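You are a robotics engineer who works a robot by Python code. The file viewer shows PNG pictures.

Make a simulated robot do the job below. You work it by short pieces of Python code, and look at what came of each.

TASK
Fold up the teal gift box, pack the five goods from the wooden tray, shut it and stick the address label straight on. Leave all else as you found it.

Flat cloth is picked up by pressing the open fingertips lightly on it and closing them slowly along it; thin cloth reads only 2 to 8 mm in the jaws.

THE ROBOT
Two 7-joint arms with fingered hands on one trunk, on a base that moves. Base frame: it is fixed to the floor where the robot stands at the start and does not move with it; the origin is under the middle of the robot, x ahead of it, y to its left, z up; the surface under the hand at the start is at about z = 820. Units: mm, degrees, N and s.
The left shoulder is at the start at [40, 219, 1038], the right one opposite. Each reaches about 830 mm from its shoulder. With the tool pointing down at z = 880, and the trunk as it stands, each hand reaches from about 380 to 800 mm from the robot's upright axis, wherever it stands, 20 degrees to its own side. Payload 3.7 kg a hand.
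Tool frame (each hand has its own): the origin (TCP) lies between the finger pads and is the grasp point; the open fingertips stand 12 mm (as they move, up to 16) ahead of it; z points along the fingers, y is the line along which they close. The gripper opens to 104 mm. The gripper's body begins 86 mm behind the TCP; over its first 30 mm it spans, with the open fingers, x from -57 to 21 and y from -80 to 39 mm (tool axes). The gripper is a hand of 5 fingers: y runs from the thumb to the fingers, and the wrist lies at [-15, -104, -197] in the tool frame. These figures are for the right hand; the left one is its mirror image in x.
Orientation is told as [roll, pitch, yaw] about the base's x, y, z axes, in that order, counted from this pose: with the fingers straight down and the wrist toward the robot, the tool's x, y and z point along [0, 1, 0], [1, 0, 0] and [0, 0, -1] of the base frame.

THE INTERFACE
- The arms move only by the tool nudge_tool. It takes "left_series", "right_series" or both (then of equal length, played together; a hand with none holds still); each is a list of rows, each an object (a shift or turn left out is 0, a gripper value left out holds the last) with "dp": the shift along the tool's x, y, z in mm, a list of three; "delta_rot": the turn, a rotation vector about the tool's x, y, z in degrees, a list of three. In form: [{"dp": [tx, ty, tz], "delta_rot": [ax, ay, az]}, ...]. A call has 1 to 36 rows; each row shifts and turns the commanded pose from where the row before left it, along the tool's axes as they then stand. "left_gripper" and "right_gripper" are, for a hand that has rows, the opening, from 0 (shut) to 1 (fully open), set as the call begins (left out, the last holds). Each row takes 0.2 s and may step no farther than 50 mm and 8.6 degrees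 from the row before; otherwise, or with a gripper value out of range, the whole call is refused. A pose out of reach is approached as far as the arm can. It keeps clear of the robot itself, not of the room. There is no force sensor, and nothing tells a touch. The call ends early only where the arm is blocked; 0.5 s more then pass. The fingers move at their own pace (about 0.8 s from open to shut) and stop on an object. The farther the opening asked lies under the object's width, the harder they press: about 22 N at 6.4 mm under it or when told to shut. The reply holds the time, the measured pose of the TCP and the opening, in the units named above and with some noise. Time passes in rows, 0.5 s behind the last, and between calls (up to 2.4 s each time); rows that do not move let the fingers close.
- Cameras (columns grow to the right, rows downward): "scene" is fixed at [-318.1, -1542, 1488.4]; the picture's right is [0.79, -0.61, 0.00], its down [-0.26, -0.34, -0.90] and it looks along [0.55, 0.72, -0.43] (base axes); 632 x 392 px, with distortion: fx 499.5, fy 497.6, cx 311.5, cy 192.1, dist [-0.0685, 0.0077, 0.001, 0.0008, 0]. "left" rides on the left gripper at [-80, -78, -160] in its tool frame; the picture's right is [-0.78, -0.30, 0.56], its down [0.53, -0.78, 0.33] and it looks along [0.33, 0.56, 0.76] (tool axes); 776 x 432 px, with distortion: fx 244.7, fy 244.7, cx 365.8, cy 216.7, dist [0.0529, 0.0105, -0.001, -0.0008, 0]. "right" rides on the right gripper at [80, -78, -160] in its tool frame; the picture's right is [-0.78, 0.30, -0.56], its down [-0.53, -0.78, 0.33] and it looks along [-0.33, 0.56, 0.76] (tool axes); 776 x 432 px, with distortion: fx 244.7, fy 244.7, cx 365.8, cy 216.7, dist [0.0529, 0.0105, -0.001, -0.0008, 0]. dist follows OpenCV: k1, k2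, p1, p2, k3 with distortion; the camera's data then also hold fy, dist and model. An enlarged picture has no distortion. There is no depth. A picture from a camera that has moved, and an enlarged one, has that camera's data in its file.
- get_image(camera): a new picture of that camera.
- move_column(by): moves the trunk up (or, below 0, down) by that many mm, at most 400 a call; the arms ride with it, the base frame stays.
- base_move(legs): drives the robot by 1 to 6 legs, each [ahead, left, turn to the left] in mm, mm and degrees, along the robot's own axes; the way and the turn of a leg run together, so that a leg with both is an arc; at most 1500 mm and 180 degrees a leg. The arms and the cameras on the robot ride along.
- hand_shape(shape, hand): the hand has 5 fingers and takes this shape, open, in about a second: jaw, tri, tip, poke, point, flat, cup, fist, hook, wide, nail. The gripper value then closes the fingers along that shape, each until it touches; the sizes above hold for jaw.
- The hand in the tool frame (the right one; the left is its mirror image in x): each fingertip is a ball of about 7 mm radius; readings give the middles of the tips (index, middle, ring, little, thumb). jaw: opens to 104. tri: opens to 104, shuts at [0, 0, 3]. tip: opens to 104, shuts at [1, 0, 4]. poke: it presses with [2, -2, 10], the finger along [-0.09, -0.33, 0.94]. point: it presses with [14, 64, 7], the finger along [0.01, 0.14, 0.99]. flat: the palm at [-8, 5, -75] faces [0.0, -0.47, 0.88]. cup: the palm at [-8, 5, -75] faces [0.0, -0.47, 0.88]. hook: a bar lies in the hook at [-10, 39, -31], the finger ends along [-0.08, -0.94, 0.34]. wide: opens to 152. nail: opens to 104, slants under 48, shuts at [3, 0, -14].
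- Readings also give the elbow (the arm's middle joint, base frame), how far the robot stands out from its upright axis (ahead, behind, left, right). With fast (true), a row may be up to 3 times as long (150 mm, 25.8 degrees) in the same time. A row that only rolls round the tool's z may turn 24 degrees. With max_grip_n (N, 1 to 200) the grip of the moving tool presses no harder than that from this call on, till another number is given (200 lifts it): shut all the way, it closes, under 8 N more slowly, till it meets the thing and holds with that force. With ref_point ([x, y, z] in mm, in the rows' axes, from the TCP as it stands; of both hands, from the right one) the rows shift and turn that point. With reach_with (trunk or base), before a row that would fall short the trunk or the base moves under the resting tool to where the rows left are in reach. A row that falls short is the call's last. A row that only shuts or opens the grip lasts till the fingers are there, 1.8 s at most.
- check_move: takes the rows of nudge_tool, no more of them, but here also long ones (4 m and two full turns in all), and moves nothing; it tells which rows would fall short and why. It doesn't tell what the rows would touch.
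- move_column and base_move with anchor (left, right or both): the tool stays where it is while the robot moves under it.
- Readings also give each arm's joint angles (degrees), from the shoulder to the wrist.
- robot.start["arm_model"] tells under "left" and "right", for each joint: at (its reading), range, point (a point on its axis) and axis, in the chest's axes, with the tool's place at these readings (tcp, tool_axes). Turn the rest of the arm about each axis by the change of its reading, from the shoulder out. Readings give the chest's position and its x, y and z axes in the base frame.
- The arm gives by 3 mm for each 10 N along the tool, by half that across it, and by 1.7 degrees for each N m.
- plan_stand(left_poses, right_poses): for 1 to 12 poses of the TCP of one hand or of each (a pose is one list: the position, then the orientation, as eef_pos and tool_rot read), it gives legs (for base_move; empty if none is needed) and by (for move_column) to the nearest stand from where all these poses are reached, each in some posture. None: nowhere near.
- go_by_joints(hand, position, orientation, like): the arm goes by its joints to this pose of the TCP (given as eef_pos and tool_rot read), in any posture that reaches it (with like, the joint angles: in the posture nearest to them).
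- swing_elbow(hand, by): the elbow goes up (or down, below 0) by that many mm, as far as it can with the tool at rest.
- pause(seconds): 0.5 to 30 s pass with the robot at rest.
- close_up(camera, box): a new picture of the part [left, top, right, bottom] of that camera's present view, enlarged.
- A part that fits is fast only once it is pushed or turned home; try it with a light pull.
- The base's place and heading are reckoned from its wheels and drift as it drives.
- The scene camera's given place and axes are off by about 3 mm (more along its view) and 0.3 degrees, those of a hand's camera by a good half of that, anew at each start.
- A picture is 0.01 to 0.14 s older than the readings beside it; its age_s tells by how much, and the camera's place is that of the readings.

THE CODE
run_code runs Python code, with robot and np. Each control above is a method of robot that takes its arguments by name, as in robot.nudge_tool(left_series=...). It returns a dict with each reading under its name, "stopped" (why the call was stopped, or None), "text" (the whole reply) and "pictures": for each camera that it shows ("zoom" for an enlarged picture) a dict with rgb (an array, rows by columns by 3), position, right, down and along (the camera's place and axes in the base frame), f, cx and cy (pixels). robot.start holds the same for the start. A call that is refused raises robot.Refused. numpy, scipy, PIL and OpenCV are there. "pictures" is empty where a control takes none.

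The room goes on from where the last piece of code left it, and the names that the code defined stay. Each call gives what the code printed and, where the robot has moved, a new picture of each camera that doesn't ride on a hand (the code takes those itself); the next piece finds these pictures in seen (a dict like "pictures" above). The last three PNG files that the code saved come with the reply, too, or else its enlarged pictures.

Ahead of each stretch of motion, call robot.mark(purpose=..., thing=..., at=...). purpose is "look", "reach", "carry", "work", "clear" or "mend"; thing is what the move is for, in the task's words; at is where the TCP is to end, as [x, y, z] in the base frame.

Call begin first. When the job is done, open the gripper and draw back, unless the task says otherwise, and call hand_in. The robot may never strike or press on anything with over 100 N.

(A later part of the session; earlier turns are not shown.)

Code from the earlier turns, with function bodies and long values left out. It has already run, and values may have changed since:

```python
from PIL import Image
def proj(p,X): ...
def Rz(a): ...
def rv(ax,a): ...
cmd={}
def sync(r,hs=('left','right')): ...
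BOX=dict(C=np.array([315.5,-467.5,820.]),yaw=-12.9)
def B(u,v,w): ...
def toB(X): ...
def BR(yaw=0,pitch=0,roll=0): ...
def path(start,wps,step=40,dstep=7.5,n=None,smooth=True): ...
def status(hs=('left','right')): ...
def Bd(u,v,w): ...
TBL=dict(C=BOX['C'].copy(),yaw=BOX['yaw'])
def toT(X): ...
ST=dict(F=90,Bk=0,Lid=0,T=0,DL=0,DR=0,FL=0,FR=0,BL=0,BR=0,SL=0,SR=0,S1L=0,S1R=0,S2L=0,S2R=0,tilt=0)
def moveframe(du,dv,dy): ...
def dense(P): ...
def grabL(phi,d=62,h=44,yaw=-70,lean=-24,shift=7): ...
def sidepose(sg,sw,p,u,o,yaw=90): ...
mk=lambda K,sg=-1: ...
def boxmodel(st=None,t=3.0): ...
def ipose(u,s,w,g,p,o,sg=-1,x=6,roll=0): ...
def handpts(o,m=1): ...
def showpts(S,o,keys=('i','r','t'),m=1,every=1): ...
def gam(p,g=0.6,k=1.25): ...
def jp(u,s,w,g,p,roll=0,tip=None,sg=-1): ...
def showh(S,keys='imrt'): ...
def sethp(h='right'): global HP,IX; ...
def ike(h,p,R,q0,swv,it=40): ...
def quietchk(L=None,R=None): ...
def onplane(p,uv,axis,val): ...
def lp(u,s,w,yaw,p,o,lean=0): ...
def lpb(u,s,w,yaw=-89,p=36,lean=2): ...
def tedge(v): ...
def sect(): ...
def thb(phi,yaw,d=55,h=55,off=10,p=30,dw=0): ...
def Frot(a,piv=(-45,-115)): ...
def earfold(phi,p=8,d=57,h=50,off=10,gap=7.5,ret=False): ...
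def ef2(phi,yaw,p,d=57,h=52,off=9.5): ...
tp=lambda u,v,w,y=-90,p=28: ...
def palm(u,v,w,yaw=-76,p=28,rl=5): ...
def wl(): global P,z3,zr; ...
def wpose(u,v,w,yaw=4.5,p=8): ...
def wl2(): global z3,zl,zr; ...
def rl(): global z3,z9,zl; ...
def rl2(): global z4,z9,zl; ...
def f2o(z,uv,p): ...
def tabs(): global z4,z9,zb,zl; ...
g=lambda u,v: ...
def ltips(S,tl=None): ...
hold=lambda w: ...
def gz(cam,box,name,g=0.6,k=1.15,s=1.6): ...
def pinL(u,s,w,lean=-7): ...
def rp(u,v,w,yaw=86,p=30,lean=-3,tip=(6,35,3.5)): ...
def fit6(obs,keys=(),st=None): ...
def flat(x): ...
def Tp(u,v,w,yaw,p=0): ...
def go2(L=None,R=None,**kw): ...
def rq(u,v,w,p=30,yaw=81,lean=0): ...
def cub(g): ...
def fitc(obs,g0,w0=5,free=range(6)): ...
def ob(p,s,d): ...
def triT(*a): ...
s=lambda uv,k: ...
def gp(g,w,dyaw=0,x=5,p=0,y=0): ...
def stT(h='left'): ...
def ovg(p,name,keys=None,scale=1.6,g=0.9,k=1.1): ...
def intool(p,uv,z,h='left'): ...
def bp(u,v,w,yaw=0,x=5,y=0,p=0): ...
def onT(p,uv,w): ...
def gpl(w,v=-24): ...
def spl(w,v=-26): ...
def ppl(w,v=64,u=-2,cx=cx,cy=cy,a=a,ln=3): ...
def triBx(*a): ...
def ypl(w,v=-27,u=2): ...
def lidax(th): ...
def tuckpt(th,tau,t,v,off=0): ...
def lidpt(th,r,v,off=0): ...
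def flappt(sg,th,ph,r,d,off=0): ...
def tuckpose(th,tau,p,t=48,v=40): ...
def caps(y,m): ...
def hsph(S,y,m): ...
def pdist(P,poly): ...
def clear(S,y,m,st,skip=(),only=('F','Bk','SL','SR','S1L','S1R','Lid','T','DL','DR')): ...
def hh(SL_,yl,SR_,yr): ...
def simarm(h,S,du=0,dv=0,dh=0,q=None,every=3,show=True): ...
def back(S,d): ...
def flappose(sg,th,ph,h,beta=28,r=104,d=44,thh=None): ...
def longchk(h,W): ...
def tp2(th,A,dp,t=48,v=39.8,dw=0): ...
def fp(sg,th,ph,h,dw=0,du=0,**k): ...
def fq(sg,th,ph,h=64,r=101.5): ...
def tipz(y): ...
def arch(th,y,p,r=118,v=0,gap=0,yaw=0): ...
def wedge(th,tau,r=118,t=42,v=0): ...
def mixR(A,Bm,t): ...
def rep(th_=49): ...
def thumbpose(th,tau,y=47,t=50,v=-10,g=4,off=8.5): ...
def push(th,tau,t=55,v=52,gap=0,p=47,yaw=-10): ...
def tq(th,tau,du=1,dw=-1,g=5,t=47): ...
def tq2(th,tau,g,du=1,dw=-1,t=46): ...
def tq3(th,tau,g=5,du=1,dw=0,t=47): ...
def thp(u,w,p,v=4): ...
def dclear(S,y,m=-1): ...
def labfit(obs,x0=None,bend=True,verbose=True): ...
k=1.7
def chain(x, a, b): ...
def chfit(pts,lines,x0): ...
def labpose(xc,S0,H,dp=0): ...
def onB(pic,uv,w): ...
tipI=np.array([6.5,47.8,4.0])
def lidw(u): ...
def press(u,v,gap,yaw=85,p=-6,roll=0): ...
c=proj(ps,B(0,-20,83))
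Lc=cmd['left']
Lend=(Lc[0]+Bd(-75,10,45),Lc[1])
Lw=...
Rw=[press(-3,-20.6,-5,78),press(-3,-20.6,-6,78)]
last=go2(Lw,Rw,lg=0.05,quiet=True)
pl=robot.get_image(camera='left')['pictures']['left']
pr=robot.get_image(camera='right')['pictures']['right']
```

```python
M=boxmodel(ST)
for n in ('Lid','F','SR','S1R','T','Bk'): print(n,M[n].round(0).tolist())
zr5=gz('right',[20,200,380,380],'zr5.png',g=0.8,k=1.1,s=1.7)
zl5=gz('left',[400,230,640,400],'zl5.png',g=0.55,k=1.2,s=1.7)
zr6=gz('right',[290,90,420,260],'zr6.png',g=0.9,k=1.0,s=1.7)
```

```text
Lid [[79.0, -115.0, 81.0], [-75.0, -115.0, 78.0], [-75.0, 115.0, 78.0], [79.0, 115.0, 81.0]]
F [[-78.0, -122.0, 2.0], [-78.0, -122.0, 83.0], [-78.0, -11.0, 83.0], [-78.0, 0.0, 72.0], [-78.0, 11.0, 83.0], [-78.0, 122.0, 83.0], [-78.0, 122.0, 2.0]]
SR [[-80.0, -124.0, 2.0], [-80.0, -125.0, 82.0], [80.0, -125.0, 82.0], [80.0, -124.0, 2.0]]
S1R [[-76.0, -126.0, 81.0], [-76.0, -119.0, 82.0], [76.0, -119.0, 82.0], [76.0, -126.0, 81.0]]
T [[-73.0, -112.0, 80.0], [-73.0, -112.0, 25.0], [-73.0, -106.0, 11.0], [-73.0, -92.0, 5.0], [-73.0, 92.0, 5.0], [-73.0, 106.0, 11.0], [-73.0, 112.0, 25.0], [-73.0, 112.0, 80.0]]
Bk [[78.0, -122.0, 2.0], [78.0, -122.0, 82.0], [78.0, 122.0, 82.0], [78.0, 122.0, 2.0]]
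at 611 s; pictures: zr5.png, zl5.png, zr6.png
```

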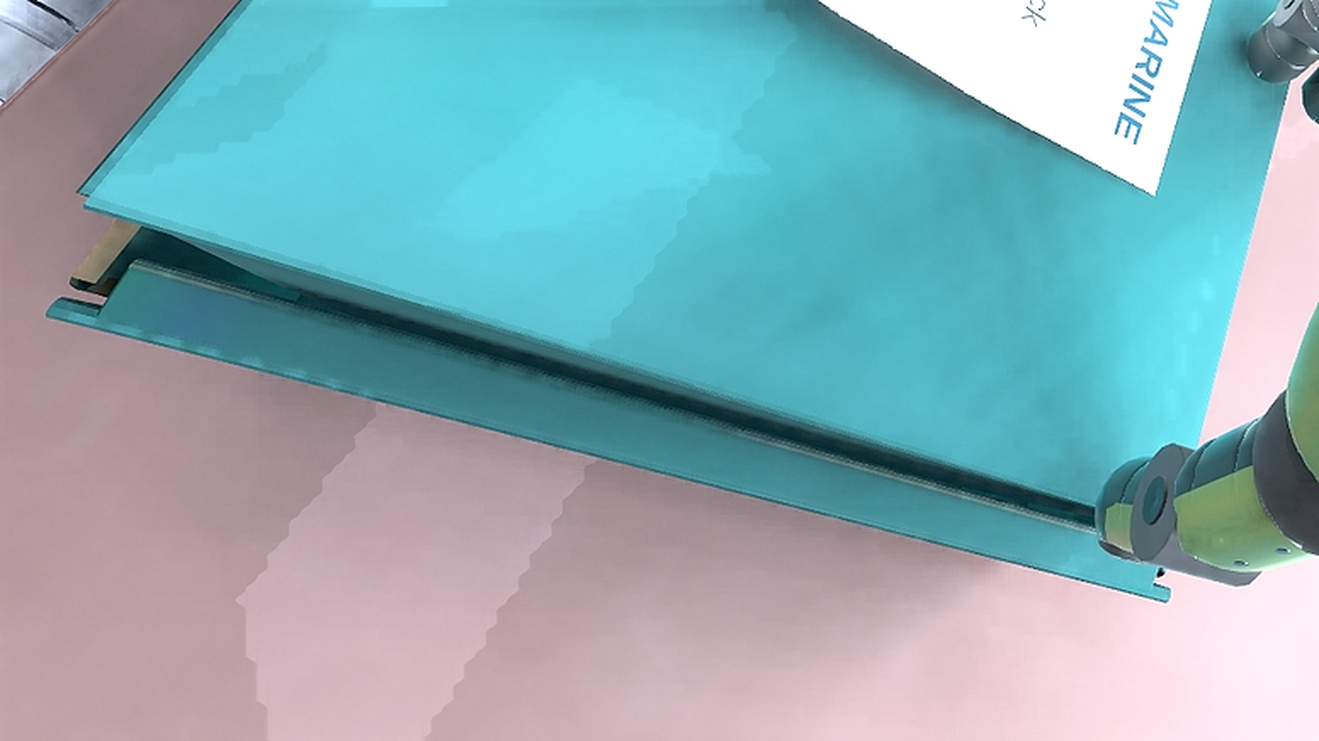

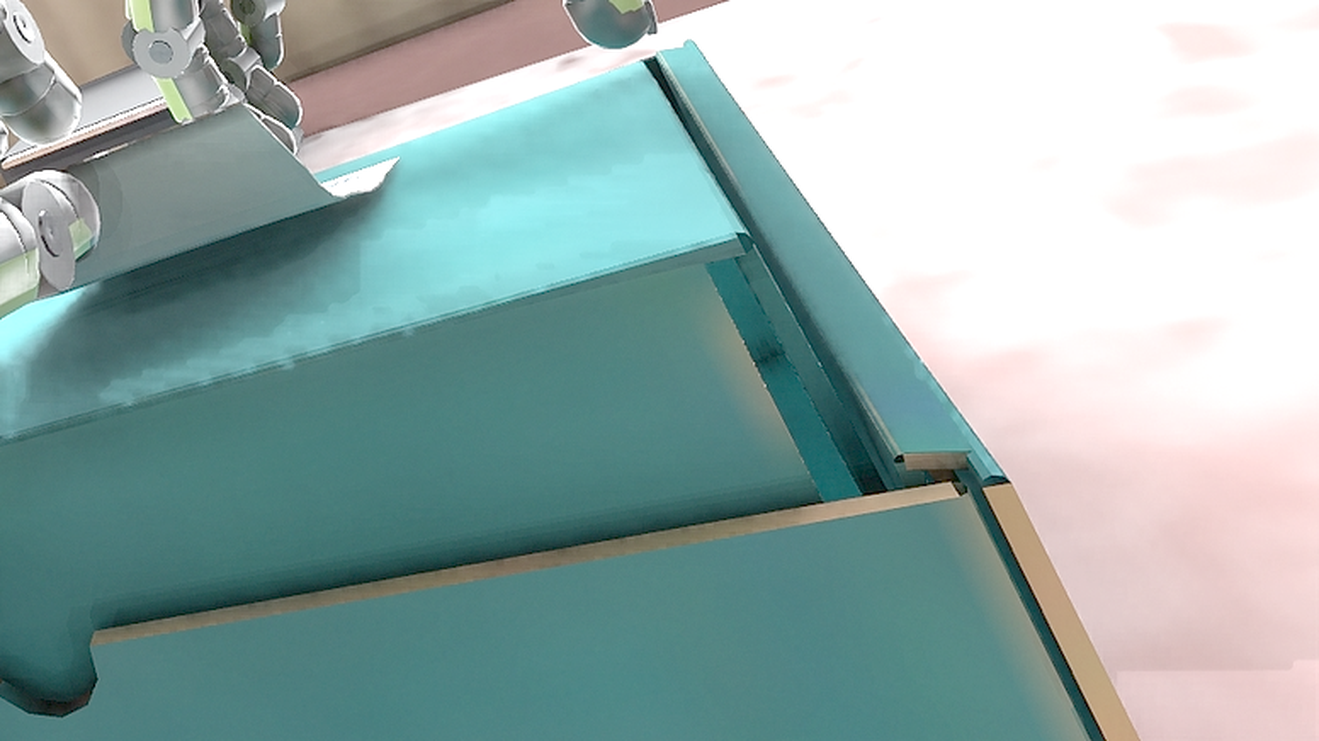

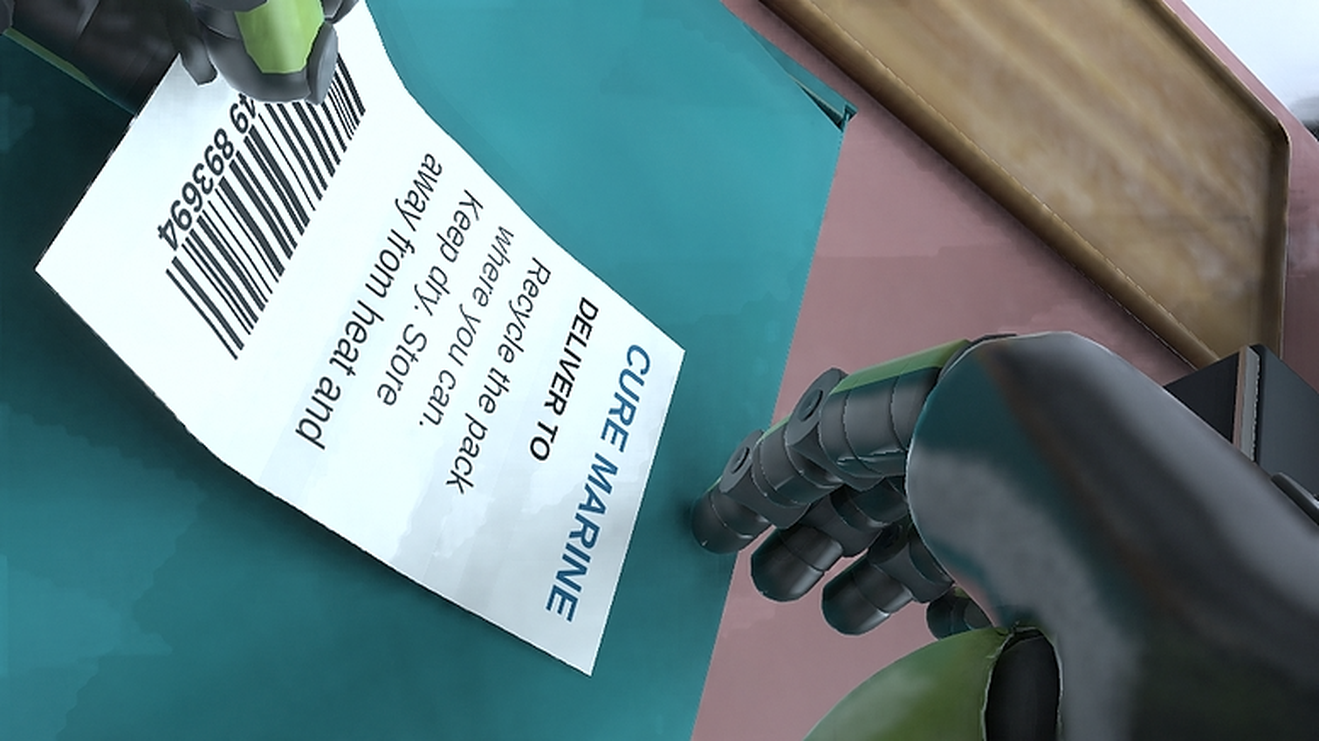

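```python
PP={}
for n,a,b in [('SRfront',(zl5,(1003,482)),(zr5,(50,316))),('SRback',(zl5,(690,42)),(zr5,(1168,600))),('ridgefront',(zl5,(900,455)),(zr5,(135,262))),('lidFR',(zl5,(748,235)),(zr5,(85,207))),
              ('farR',(zl5,(400,157)),(zr6,(591,675))),('nearR',(zl5,(246,103)),(zr6,(36,268))),('h1R',(zl5,(325,190)),(zr6,(215,455)))]:
    X,e=triBx((a[0],s(a[1],k)),(b[0],s(b[1],k))); PP[n]=X; print(n,X,e)
for uv in [(843,135),(770,420),(693,738)]: print('back',onB(zr6,s(uv,k),83.5))
print('farL',onB(zr6,s((685,351),k),PP['farR'][2]),'farR',onB(zr6,s((591,675),k),PP['farR'][2]))
print('table',toT(B(0,0,0)),toT(B(-75,0,0)))
```

```text
SRfront [-157.5 -112.8   84.9] [1.1, 1.1]
SRback [   1.2 -124.3   85.4] [1.2, 1.2]
ridgefront [-152.8 -105.3   87.1] [0.7, 0.7]
lidFR [-150.2 -102.   115.3] [1.0, 1.0]
farR [-22.1 -54.1  91.8] [1.0, 1.0]
nearR [-118.7  -48.7  143.4] [0.7, 0.7]
h1R [-94.7 -49.7 116.7] [1.7, 1.7]
back [ 18.2 115.1  83.5]
back [10.8 20.  83.5]
back [  5.8 -57.7  83.5]
farL [-17.7  20.   91.8] farR [-22.2 -55.1  91.8]
table [143.2 171.9   0. ] [ 69.  161.3   0. ]
at 611 s; pictures: none, as the robot has not moved
```

```python
moveframe(-69.2,7.2,-4.1); ST['Lid']=78.5; ST['T']=97
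print(toT(B(0,0,0)),BOX['yaw']-TBL['yaw'])
for n,X in PP.items(): pass
Lc=cmd['left']; L1=(Lc[0]+Bd(-7,0,6),Lc[1])
print(clear(L1,7+76*0.2,-1,ST), toB(Lc[0]))
robot.mark(purpose='mend',thing='address label',at=[float(v) for v in L1[0]])
last=go2(path(Lc,[L1],n=4),None,lg=0.2,quiet=True)
status()
zl4=gz('left',[345,220,485,320],'zl4.png',g=0.6,k=1.15,s=1.7)
zr4=gz('right',[170,40,400,260],'zr4.png',g=0.9,k=1.0,s=1.7)
```

```text
[ 73.7 169.3   0. ] 4.034720099105213
[(13, 'Lid', 't'), (14, 'T', 't'), (45, 'F', 't')] [-42.5 -19.6 149.1]
left B [-50.4 -20.9 154.7] err [-1.  -1.3 -0.4] rpy [-12.6 -54.2  14.9] aerr 0.2 w 30.7 q [ 12.   5. -80. 117. -80. -94.  73.]
   index [-34.2 -23.7 171.1] mid [-35.6  -6.4 168.5] thumb [-61.2 -24.  133.4] | tool [-6.2, 22.0, 4.0] [0.5, -23.8, 3.3]
right B [ 70.6 -68.4  99.4] err [2.7 2.2 5.2] rpy [ 0.1  4.4 82.2] aerr 1.6 w 80.8 q [ 59.  29. -59.  88.  82. -77. -39.]
   index [ 71.2 -21.   91.6] mid [ 87.8 -22.7  91.2] thumb [  63.8 -115.6   99.9] | tool [5.9, 47.5, 4.2] [0.3, -47.6, 3.2]
at 613 s; pictures: scene, zl4.png, zr4.png
```

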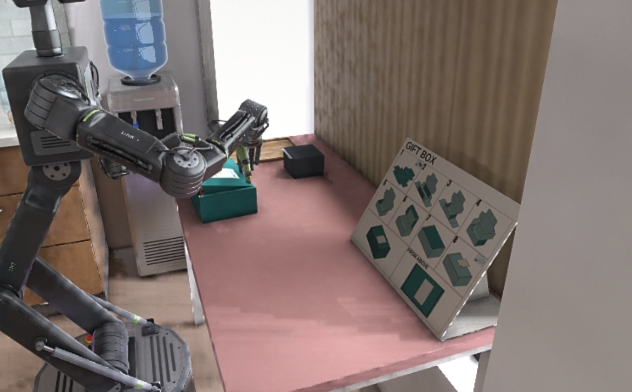

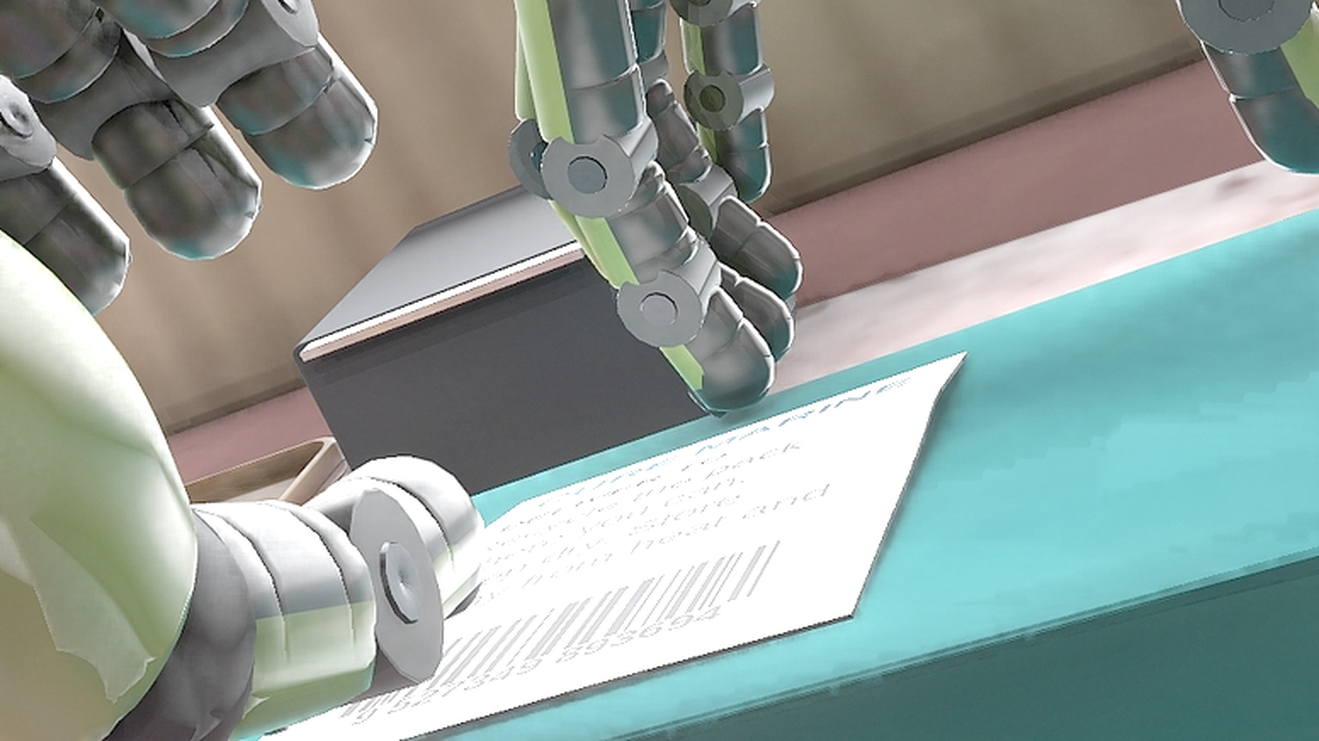

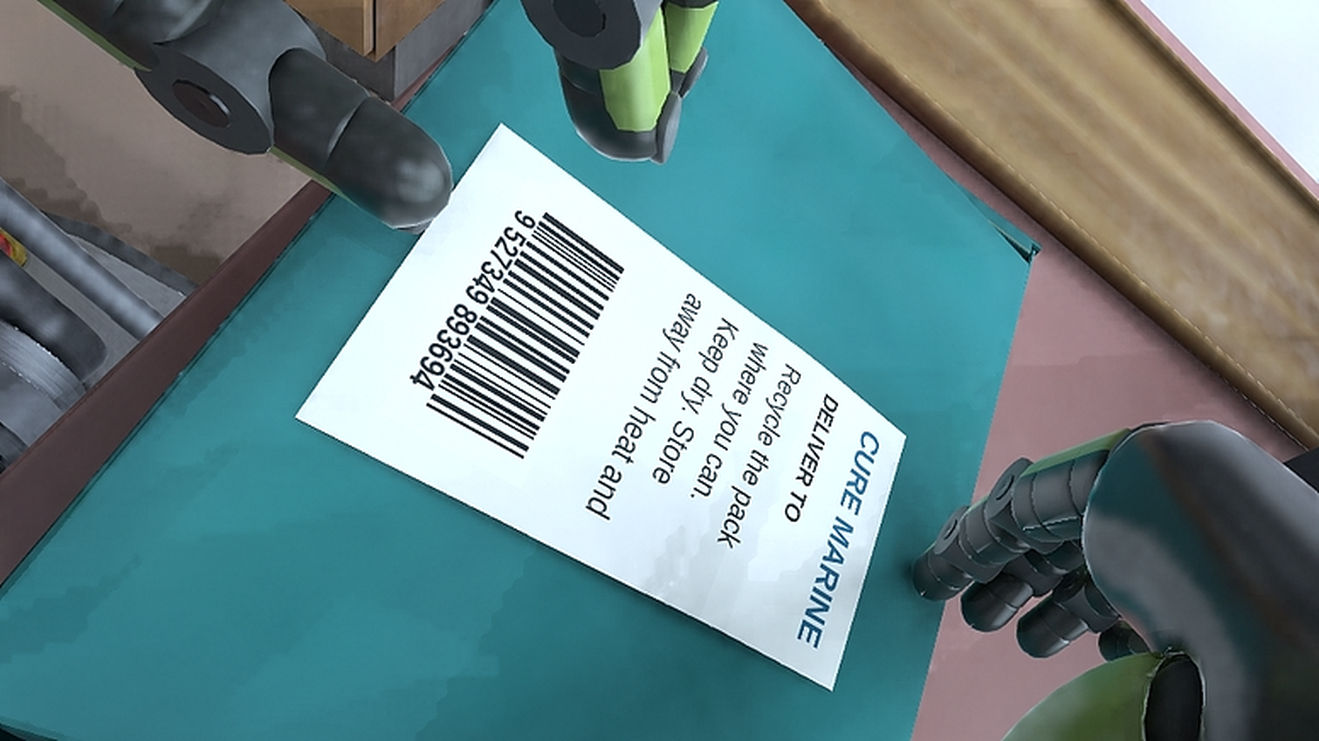

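```python
for n,a,b in [('nearR',(853,615),(296,415)),('farR',(966,352),(832,689))]:
    X,e=triBx((zl4,s(a,k)),(zr4,s(b,k))); print(n,X,e)
zr5=gz('right',[20,200,380,380],'zr5.png',g=0.8,k=1.1,s=1.7)
zl5=gz('left',[400,230,640,400],'zl5.png',g=0.55,k=1.2,s=1.7)
zs=gz('scene',[195,158,260,198],'a_s.png',g=0.9,k=1.0,s=2)
```

```text
nearR [-60.1 -59.4 111.5] [0.1, 0.1]
farR [ 51.8 -57.9  89.6] [0.2, 0.2]
at 613 s; pictures: zr5.png, zl5.png, a_s.png
```

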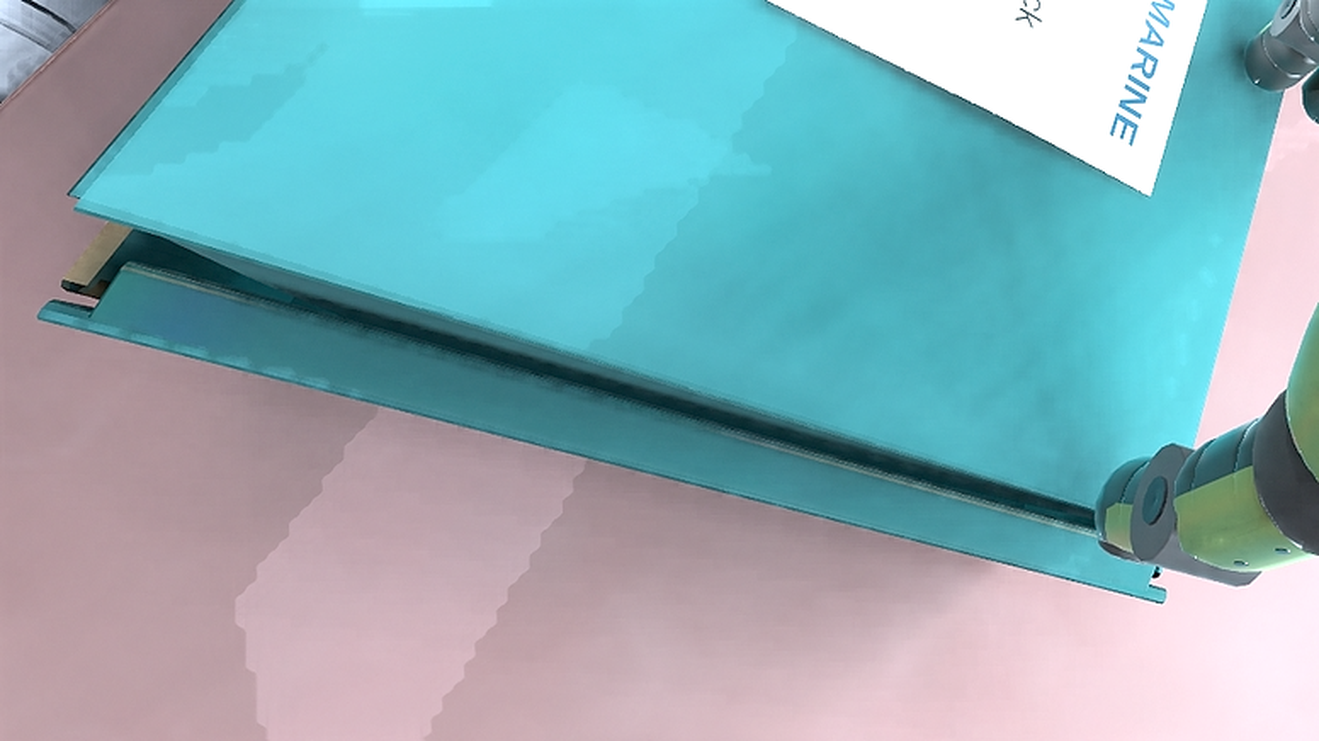

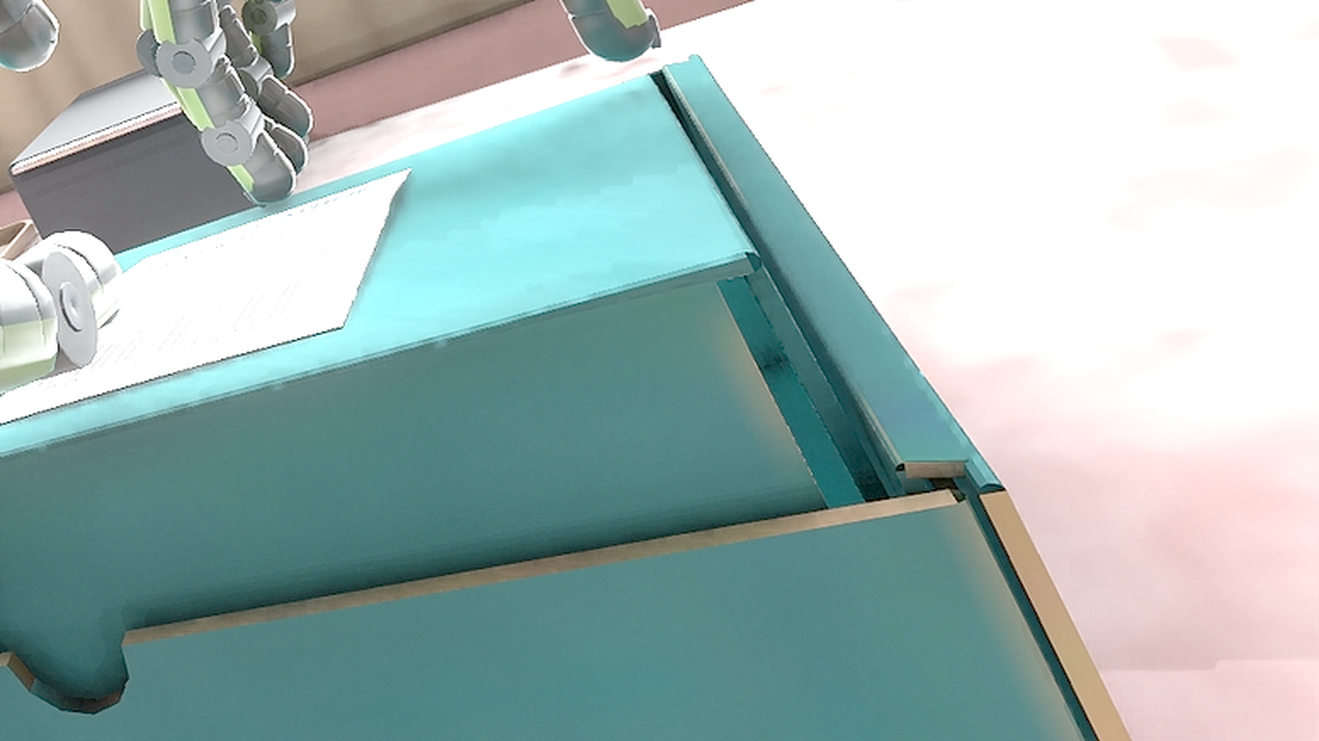

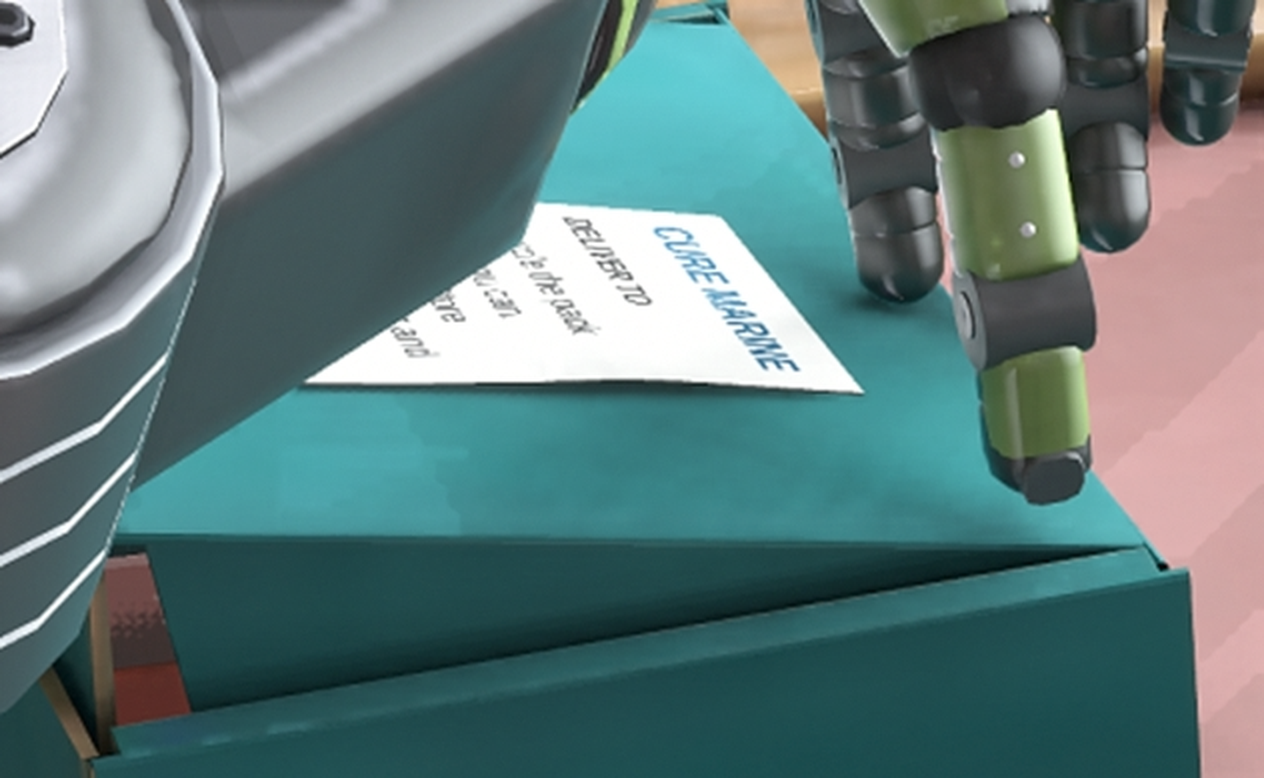

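```python
Lc=cmd['left']; L1=(B(-125,5,170),Lc[1])
Pa=press(23,-20.6,6,82)
robot.mark(purpose='mend',thing='gift box lid',at=[float(v) for v in Pa[0]])
Rw=[press(70,-21,0,82),press(68,-21,7,82),press(58,-21,15,82),press(42,-21,21,82),press(28,-20.6,22,82),press(23,-20.6,19,82),press(23,-20.6,16,82),press(23,-20.6,13,82),press(23,-20.6,10,82),press(23,-20.6,8,82),Pa]
Lw=path(Lc,[(Lc[0]+Bd(-30,5,10),Lc[1]),L1],n=7)
print(toB(cmd['right'][0]+cmd['right'][1]@tipI),toB(Rw[0][0]+Rw[0][1]@tipI),min(hh(Lw[min(i,len(Lw)-1)],22,S,48) for i,S in enumerate(Rw)),min(clear(S,22,-1,ST)[0] for S in Lw))
print(quietchk(Lw+[Lw[-1]]*(len(Rw)-len(Lw)),Rw))
last=go2(Lw,Rw,quiet=True)
status()
zl4=gz('left',[370,230,600,400],'zl4.png',g=0.6,k=1.15,s=1.7)
zs=gz('scene',[185,158,265,208],'a_s.png',g=0.9,k=1.0,s=2)
```

```text
[ 68.  -23.   85.3] [ 70.  -21.   92.2] (84, 'f', 'p') (16, 'Lid', 't')
left hand would fall short: row 3, 4, 5, 6, 7 (row 3: the arm would meet the robot's body; short by 7.0 mm and 0.0 degrees; no clear posture reaches the last pose from here; it does with the base -71.0 mm ahead and 71.0 to the left; it does with the tool turne
!! left hand out of reach, approached as far as the arm can: row 3 (row 3: the arm would meet the robot's body; short by 6.0 mm and 0.0 degrees)
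left B [-78.8 -18.  164.7] err [ 46.2 -23.   -5.3] rpy [-12.6 -54.1  15.2] aerr 0.2 w 30.6 q [ 10.   5. -83. 120. -84. -96.  71.]
   index [-62.6 -20.8 181. ] mid [-64.   -3.5 178.5] thumb [-89.2 -21.7 144. ] | tool [-6.2, 22.0, 4.0] [-0.1, -23.2, 3.3]
right B [ 58.7 -69.2 117.1] err [35.8 -1.1 10.5] rpy [ 0.2  5.9 82.2] aerr 0.3 w 82.2 q [ 61.  30. -60.  92.  83. -78. -35.]
   index [ 59.5 -22.8 107.7] mid [ 75.9 -23.8 107.6] thumb [  51.9 -116.4  118.8] | tool [5.5, 46.8, 4.6] [0.3, -47.6, 3.2]
at 614 s; pictures: scene, zl4.png, a_s.png
```

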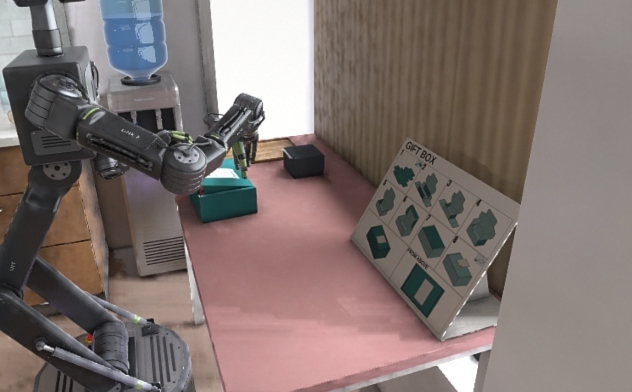

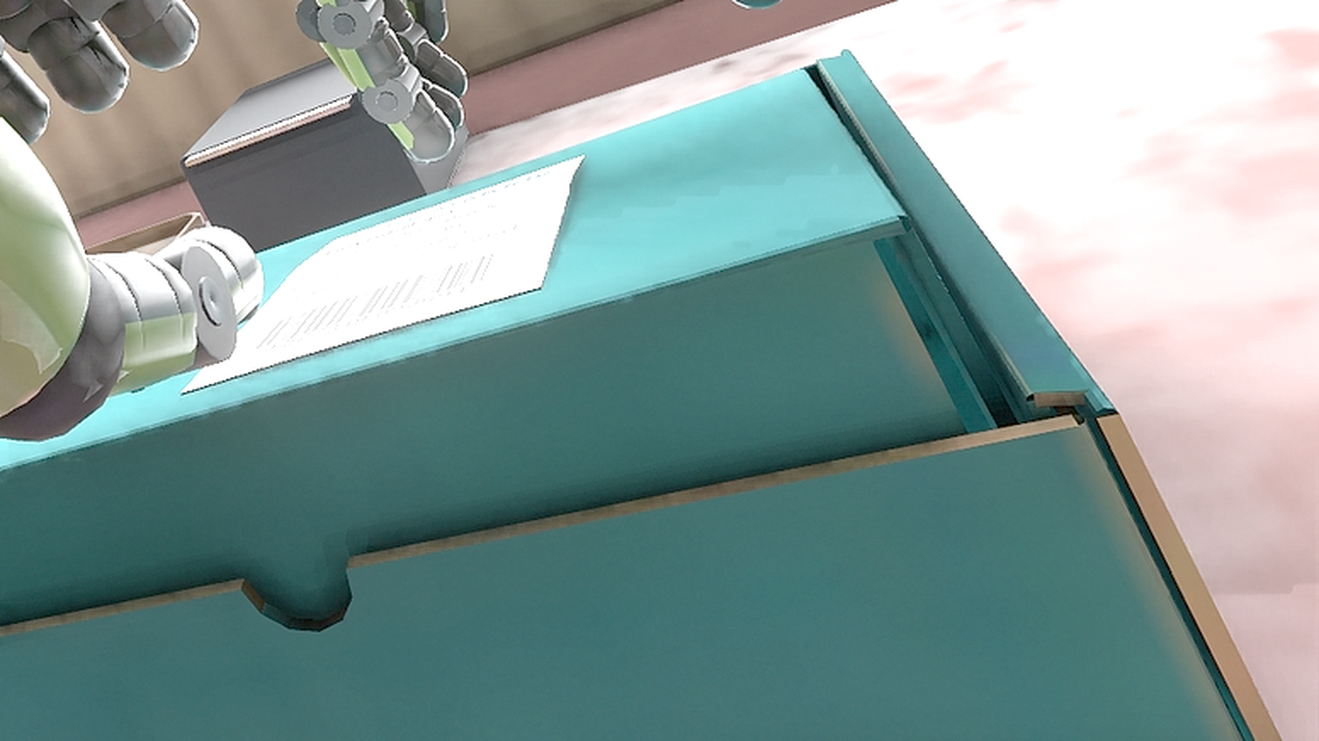

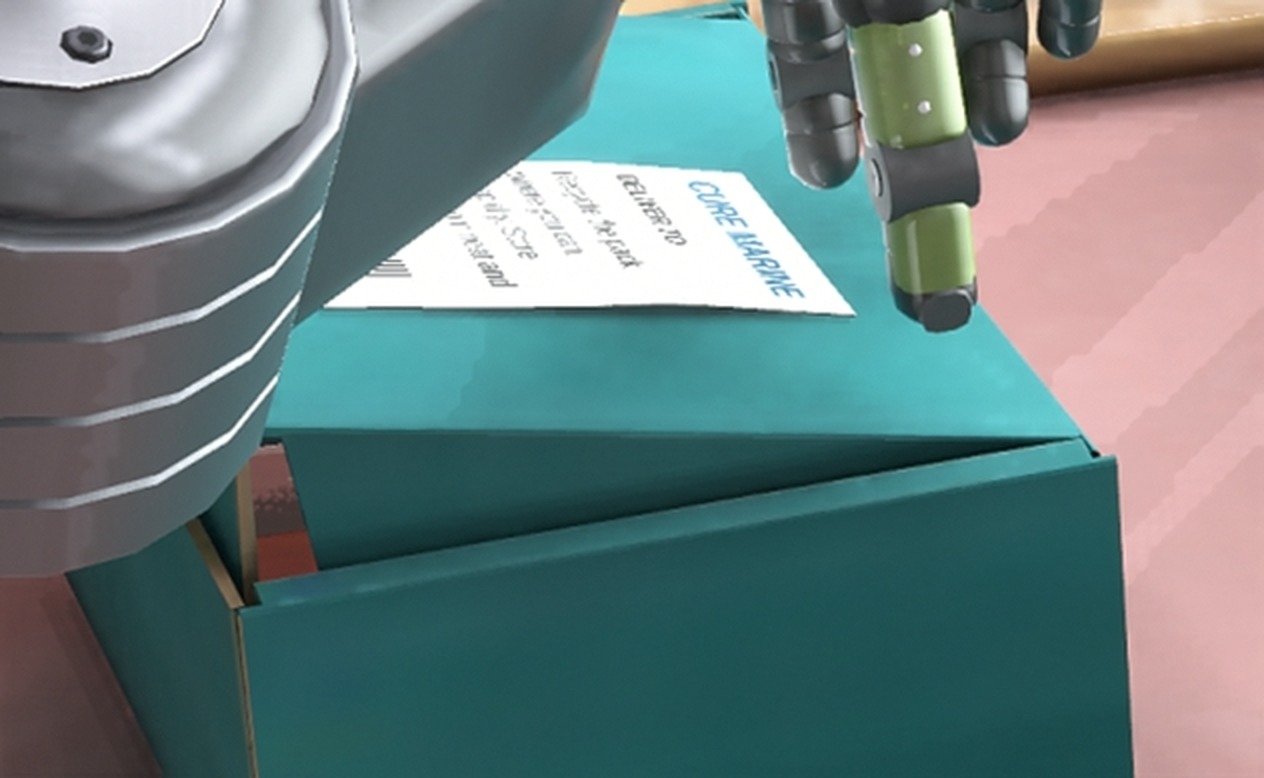

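```python
sync(last)
Lc=cmd['left']
for tgt,R_ in [((-80,70,185),Lc[1]),((-70,110,200),Lc[1]),((-75,100,190),BR(-10,-55)),((-70,130,200),BR(-10,-50)),((-60,200,220),BR(-10,-45))]:
    print(tgt,quietchk(path(Lc,[(B(*tgt),R_)],step=20),None))
print(quietchk(None,path(cmd['right'],[press(23,-20.6,20,82),press(23,-20.6,-4,82),press(-52,-20.6,-4,82)],step=20)))
```

```text
(-80, 70, 185) left hand would fall short: row 1, 2, 3, 4, 5 (row 1: the arm would meet the robot's body; short by 17.0 mm and 0.0 degrees; the last pose is in reach with the trunk moved by -350.0 mm; with reach_with the robot looks for a place from which the rows are in rea
(-70, 110, 200) left hand would fall short: row 1, 2, 3, 4, 5, 6, 7 (row 1: the arm would meet the robot's body; short by 18.0 mm and 0.0 degrees; the last pose is in reach with the trunk moved by -350.0 mm; with reach_with the robot looks for a place from which the rows are 
(-75, 100, 190) left hand would fall short: row 1, 2, 3, 4, 5, 6, 7 (row 1: the arm would meet the robot's body; short by 15.0 mm and 2.0 degrees; the last pose is in reach with the trunk moved by -400.0 mm; with reach_with the robot looks for a place from which the rows are 
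(-70, 130, 200) left hand would fall short: row 1, 2, 3, 4, 5, 6, 7, 8 (row 1: the arm would meet the robot's body; short by 18.0 mm and 2.0 degrees; the last pose is in reach with the trunk moved by -350.0 mm; with reach_with the robot looks for a place from which the rows a
(-60, 200, 220) left hand would fall short: row 1, 2, 3, 4, 5, 6, 7, 8, 9, 10, 11, 12 (row 1: the arm would meet the robot's body; short by 18.0 mm and 2.0 degrees; the last pose is in reach with the trunk moved by -350.0 mm; with reach_with the robot looks for a place from w
every row is in reach
at 614 s; pictures: scene
```

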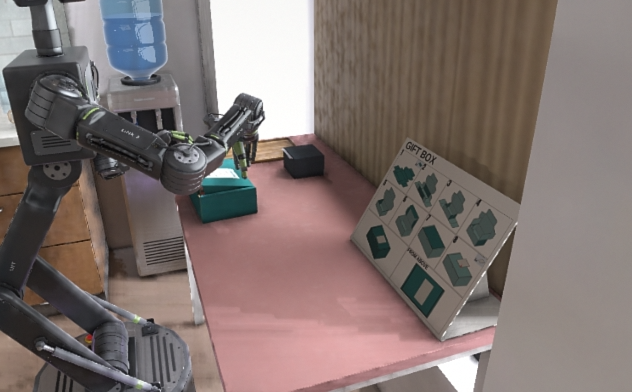

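```python
Rb=Rz(BOX['yaw'])
def rotB(R,ax,a): return Rb@rv(ax,a)@Rb.T@R
for tgt in [(-75,60,180),(-60,120,190),(-40,200,190)]:
  for nm,R_ in [('pitch+12',rotB(Lc[1],[0,1,0],-12)),('yaw-20',rotB(Lc[1],[0,0,1],-20)),('yaw-20 p+10',rotB(rotB(Lc[1],[0,1,0],-10),[0,0,1],-20)),('yaw-35 p+15',rotB(rotB(Lc[1],[0,1,0],-15),[0,0,1],-35))]:
    print(tgt,nm,quietchk(path(Lc,[(B(*tgt),R_)],step=25),None)[:150])
```

```text
(-75, 60, 180) pitch+12 every row is in reach
(-75, 60, 180) yaw-20 left hand would fall short: row 1, 2, 3, 4 (row 1: the arm would meet the robot's body; short by 19.0 mm and 5.0 degrees; the last pose is in reach wi
(-75, 60, 180) yaw-20 p+10 every row is in reach
(-75, 60, 180) yaw-35 p+15 every row is in reach
(-60, 120, 190) pitch+12 every row is in reach
(-60, 120, 190) yaw-20 left hand would fall short: row 1, 2, 3, 4, 5, 6 (row 1: the arm would meet the robot's body; short by 21.0 mm and 3.0 degrees; the last pose is in re
(-60, 120, 190) yaw-20 p+10 every row is in reach
(-60, 120, 190) yaw-35 p+15 every row is in reach
(-40, 200, 190) pitch+12 every row is in reach
(-40, 200, 190) yaw-20 left hand would fall short: row 1, 2, 3, 4, 5, 6, 7, 8, 9 (row 1: the arm would meet the robot's body; short by 20.0 mm and 2.0 degrees; the last pose
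(-40, 200, 190) yaw-20 p+10 every row is in reach
(-40, 200, 190) yaw-35 p+15 every row is in reach
at 614 s; pictures: scene
```

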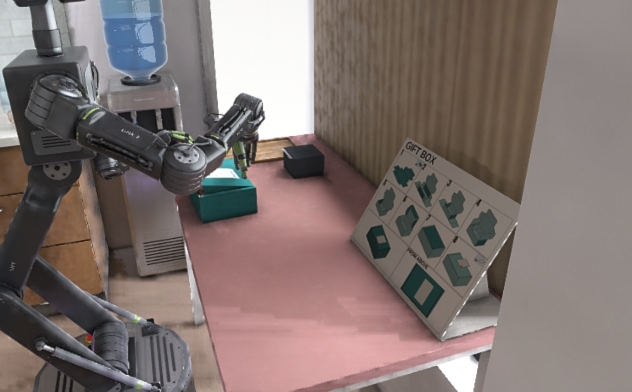

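```python
L1=(B(-85,90,178),rotB(rotB(Lc[1],[0,1,0],-14),[0,0,1],-20))
Rw=[press(48,-21,20,82),press(36,-21,23,82),press(26,-20.6,23,82),press(23,-20.6,20,82),press(23,-20.6,16,82),press(23,-20.6,13,82),press(23,-20.6,10,82),press(23,-20.6,8,82),Pa]
Lw=path(Lc,[L1],n=9)
ck=quietchk(Lw,Rw); print(ck,min(clear(S,22,-1,ST)[0] for S in Lw))
if ck.startswith('every'):
    last=go2(Lw,Rw,quiet=True)
    status()
    pl=robot.get_image(camera='left')['pictures']['left']; cl=proj(pl,B(-20,-20,85)); print(cl)
    zl4=gz('left',[int(cl[0]-110),int(cl[1]-60),int(cl[0]+110),int(cl[1]+65)],'zl4.png',g=0.6,k=1.15,s=1.7)
    zs=gz('scene',[185,158,265,208],'a_s.png',g=0.9,k=1.0,s=2)
```

```text
every row is in reach (27, 'Lid', 't')
left B [-83.2  91.2 175.3] err [ 1.8  1.2 -2.7] rpy [-21.6 -67.3   3.1] aerr 0.2 w 30.6 q [ 15.  45. -91. 137. -91. -81.  99.]
   index [-73.   84.5 195. ] mid [-67.9 101.  192.3] thumb [-89.3  89.6 152.7] | tool [-6.2, 22.0, 4.0] [-0.1, -23.2, 3.3]
right B [ 20.9 -66.1 107.8] err [-2.   2.1  1.2] rpy [-0.2  5.7 81.6] aerr 0.5 w 81.1 q [ 58.  34. -60. 102.  80. -77. -30.]
   index [ 21.7 -18.7  98.7] mid [ 38.6 -20.8  98.6] thumb [  13.6 -113.2  109.3] | tool [6.2, 47.7, 4.4] [0.3, -47.6, 3.2]
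[530.5 310.8]
at 617 s; pictures: scene, zl4.png, a_s.png
```

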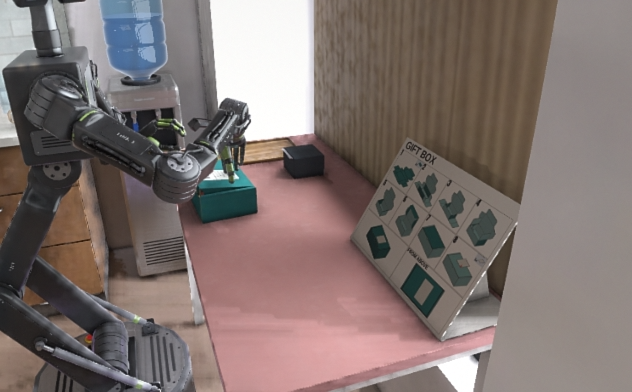

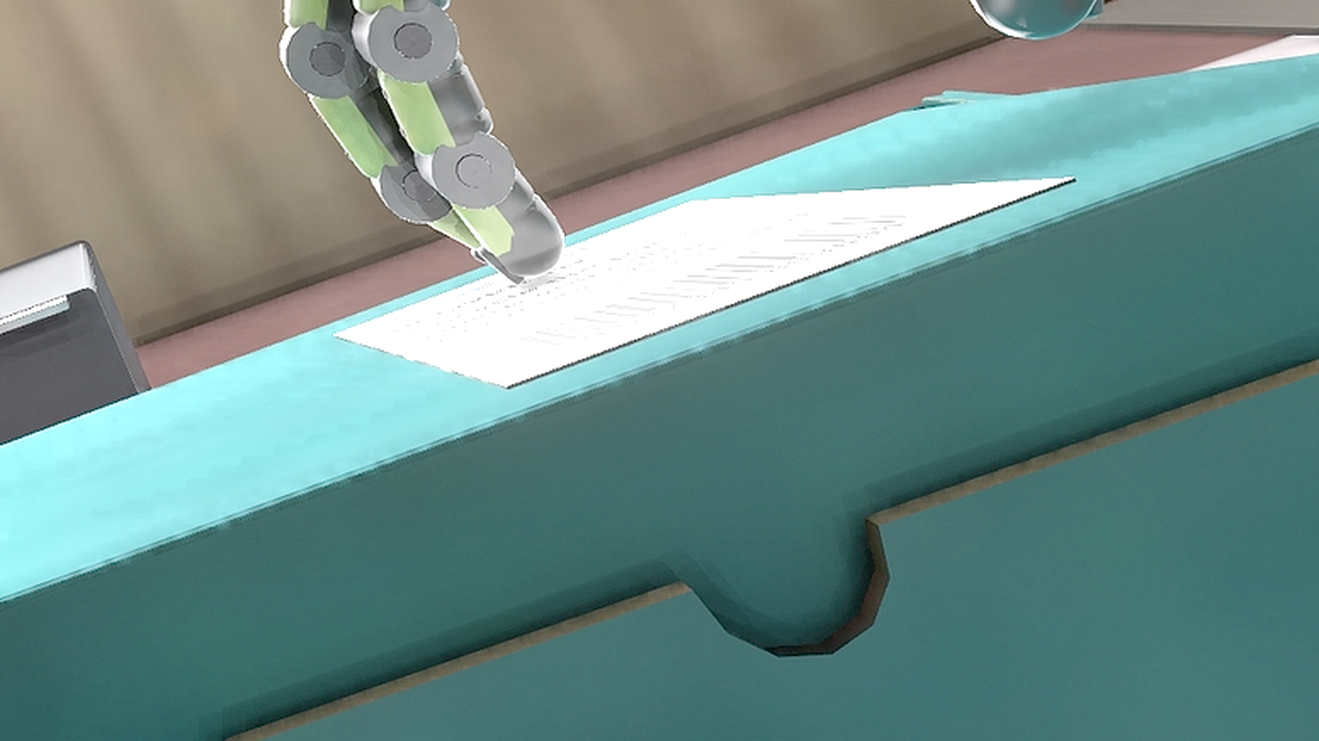

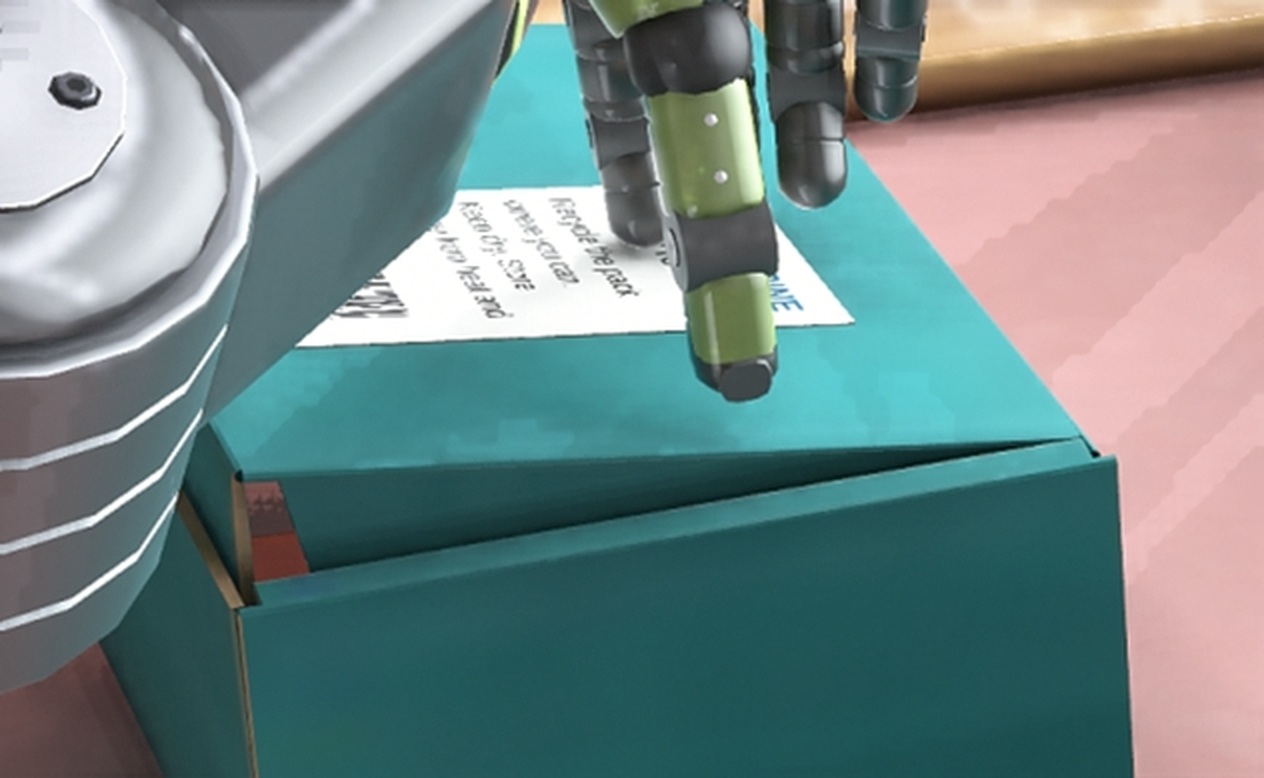

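```python
Pb=press(24,-20.6,-4.5,82)
robot.mark(purpose='work',thing='address label',at=[float(v) for v in Pb[0]])
last=go2(None,path(Pa,[Pb],n=7)+[Pb]*2,quiet=True)
status(('right',))
zl4=gz('left',[int(cl[0]-110),int(cl[1]-60),int(cl[0]+110),int(cl[1]+65)],'zl4.png',g=0.6,k=1.15,s=1.7)
zs=gz('scene',[185,158,265,208],'a_s.png',g=0.9,k=1.0,s=2)
zr4=gz('right',[200,90,440,330],'zr4.png',g=0.9,k=1.0,s=1.7)
```

```text
right B [ 23.  -64.7 100.2] err [-0.9  3.5  4.1] rpy [-0.2  5.3 81.9] aerr 0.7 w 79.8 q [ 57.  34. -60. 101.  80. -76. -31.]
   index [ 24.3 -17.6  91.6] mid [ 40.  -20.3  93. ] thumb [  15.9 -111.9  101.4] | tool [5.4, 47.4, 4.2] [0.3, -47.6, 3.2]
at 619 s; pictures: scene, zl4.png, a_s.png, zr4.png
```

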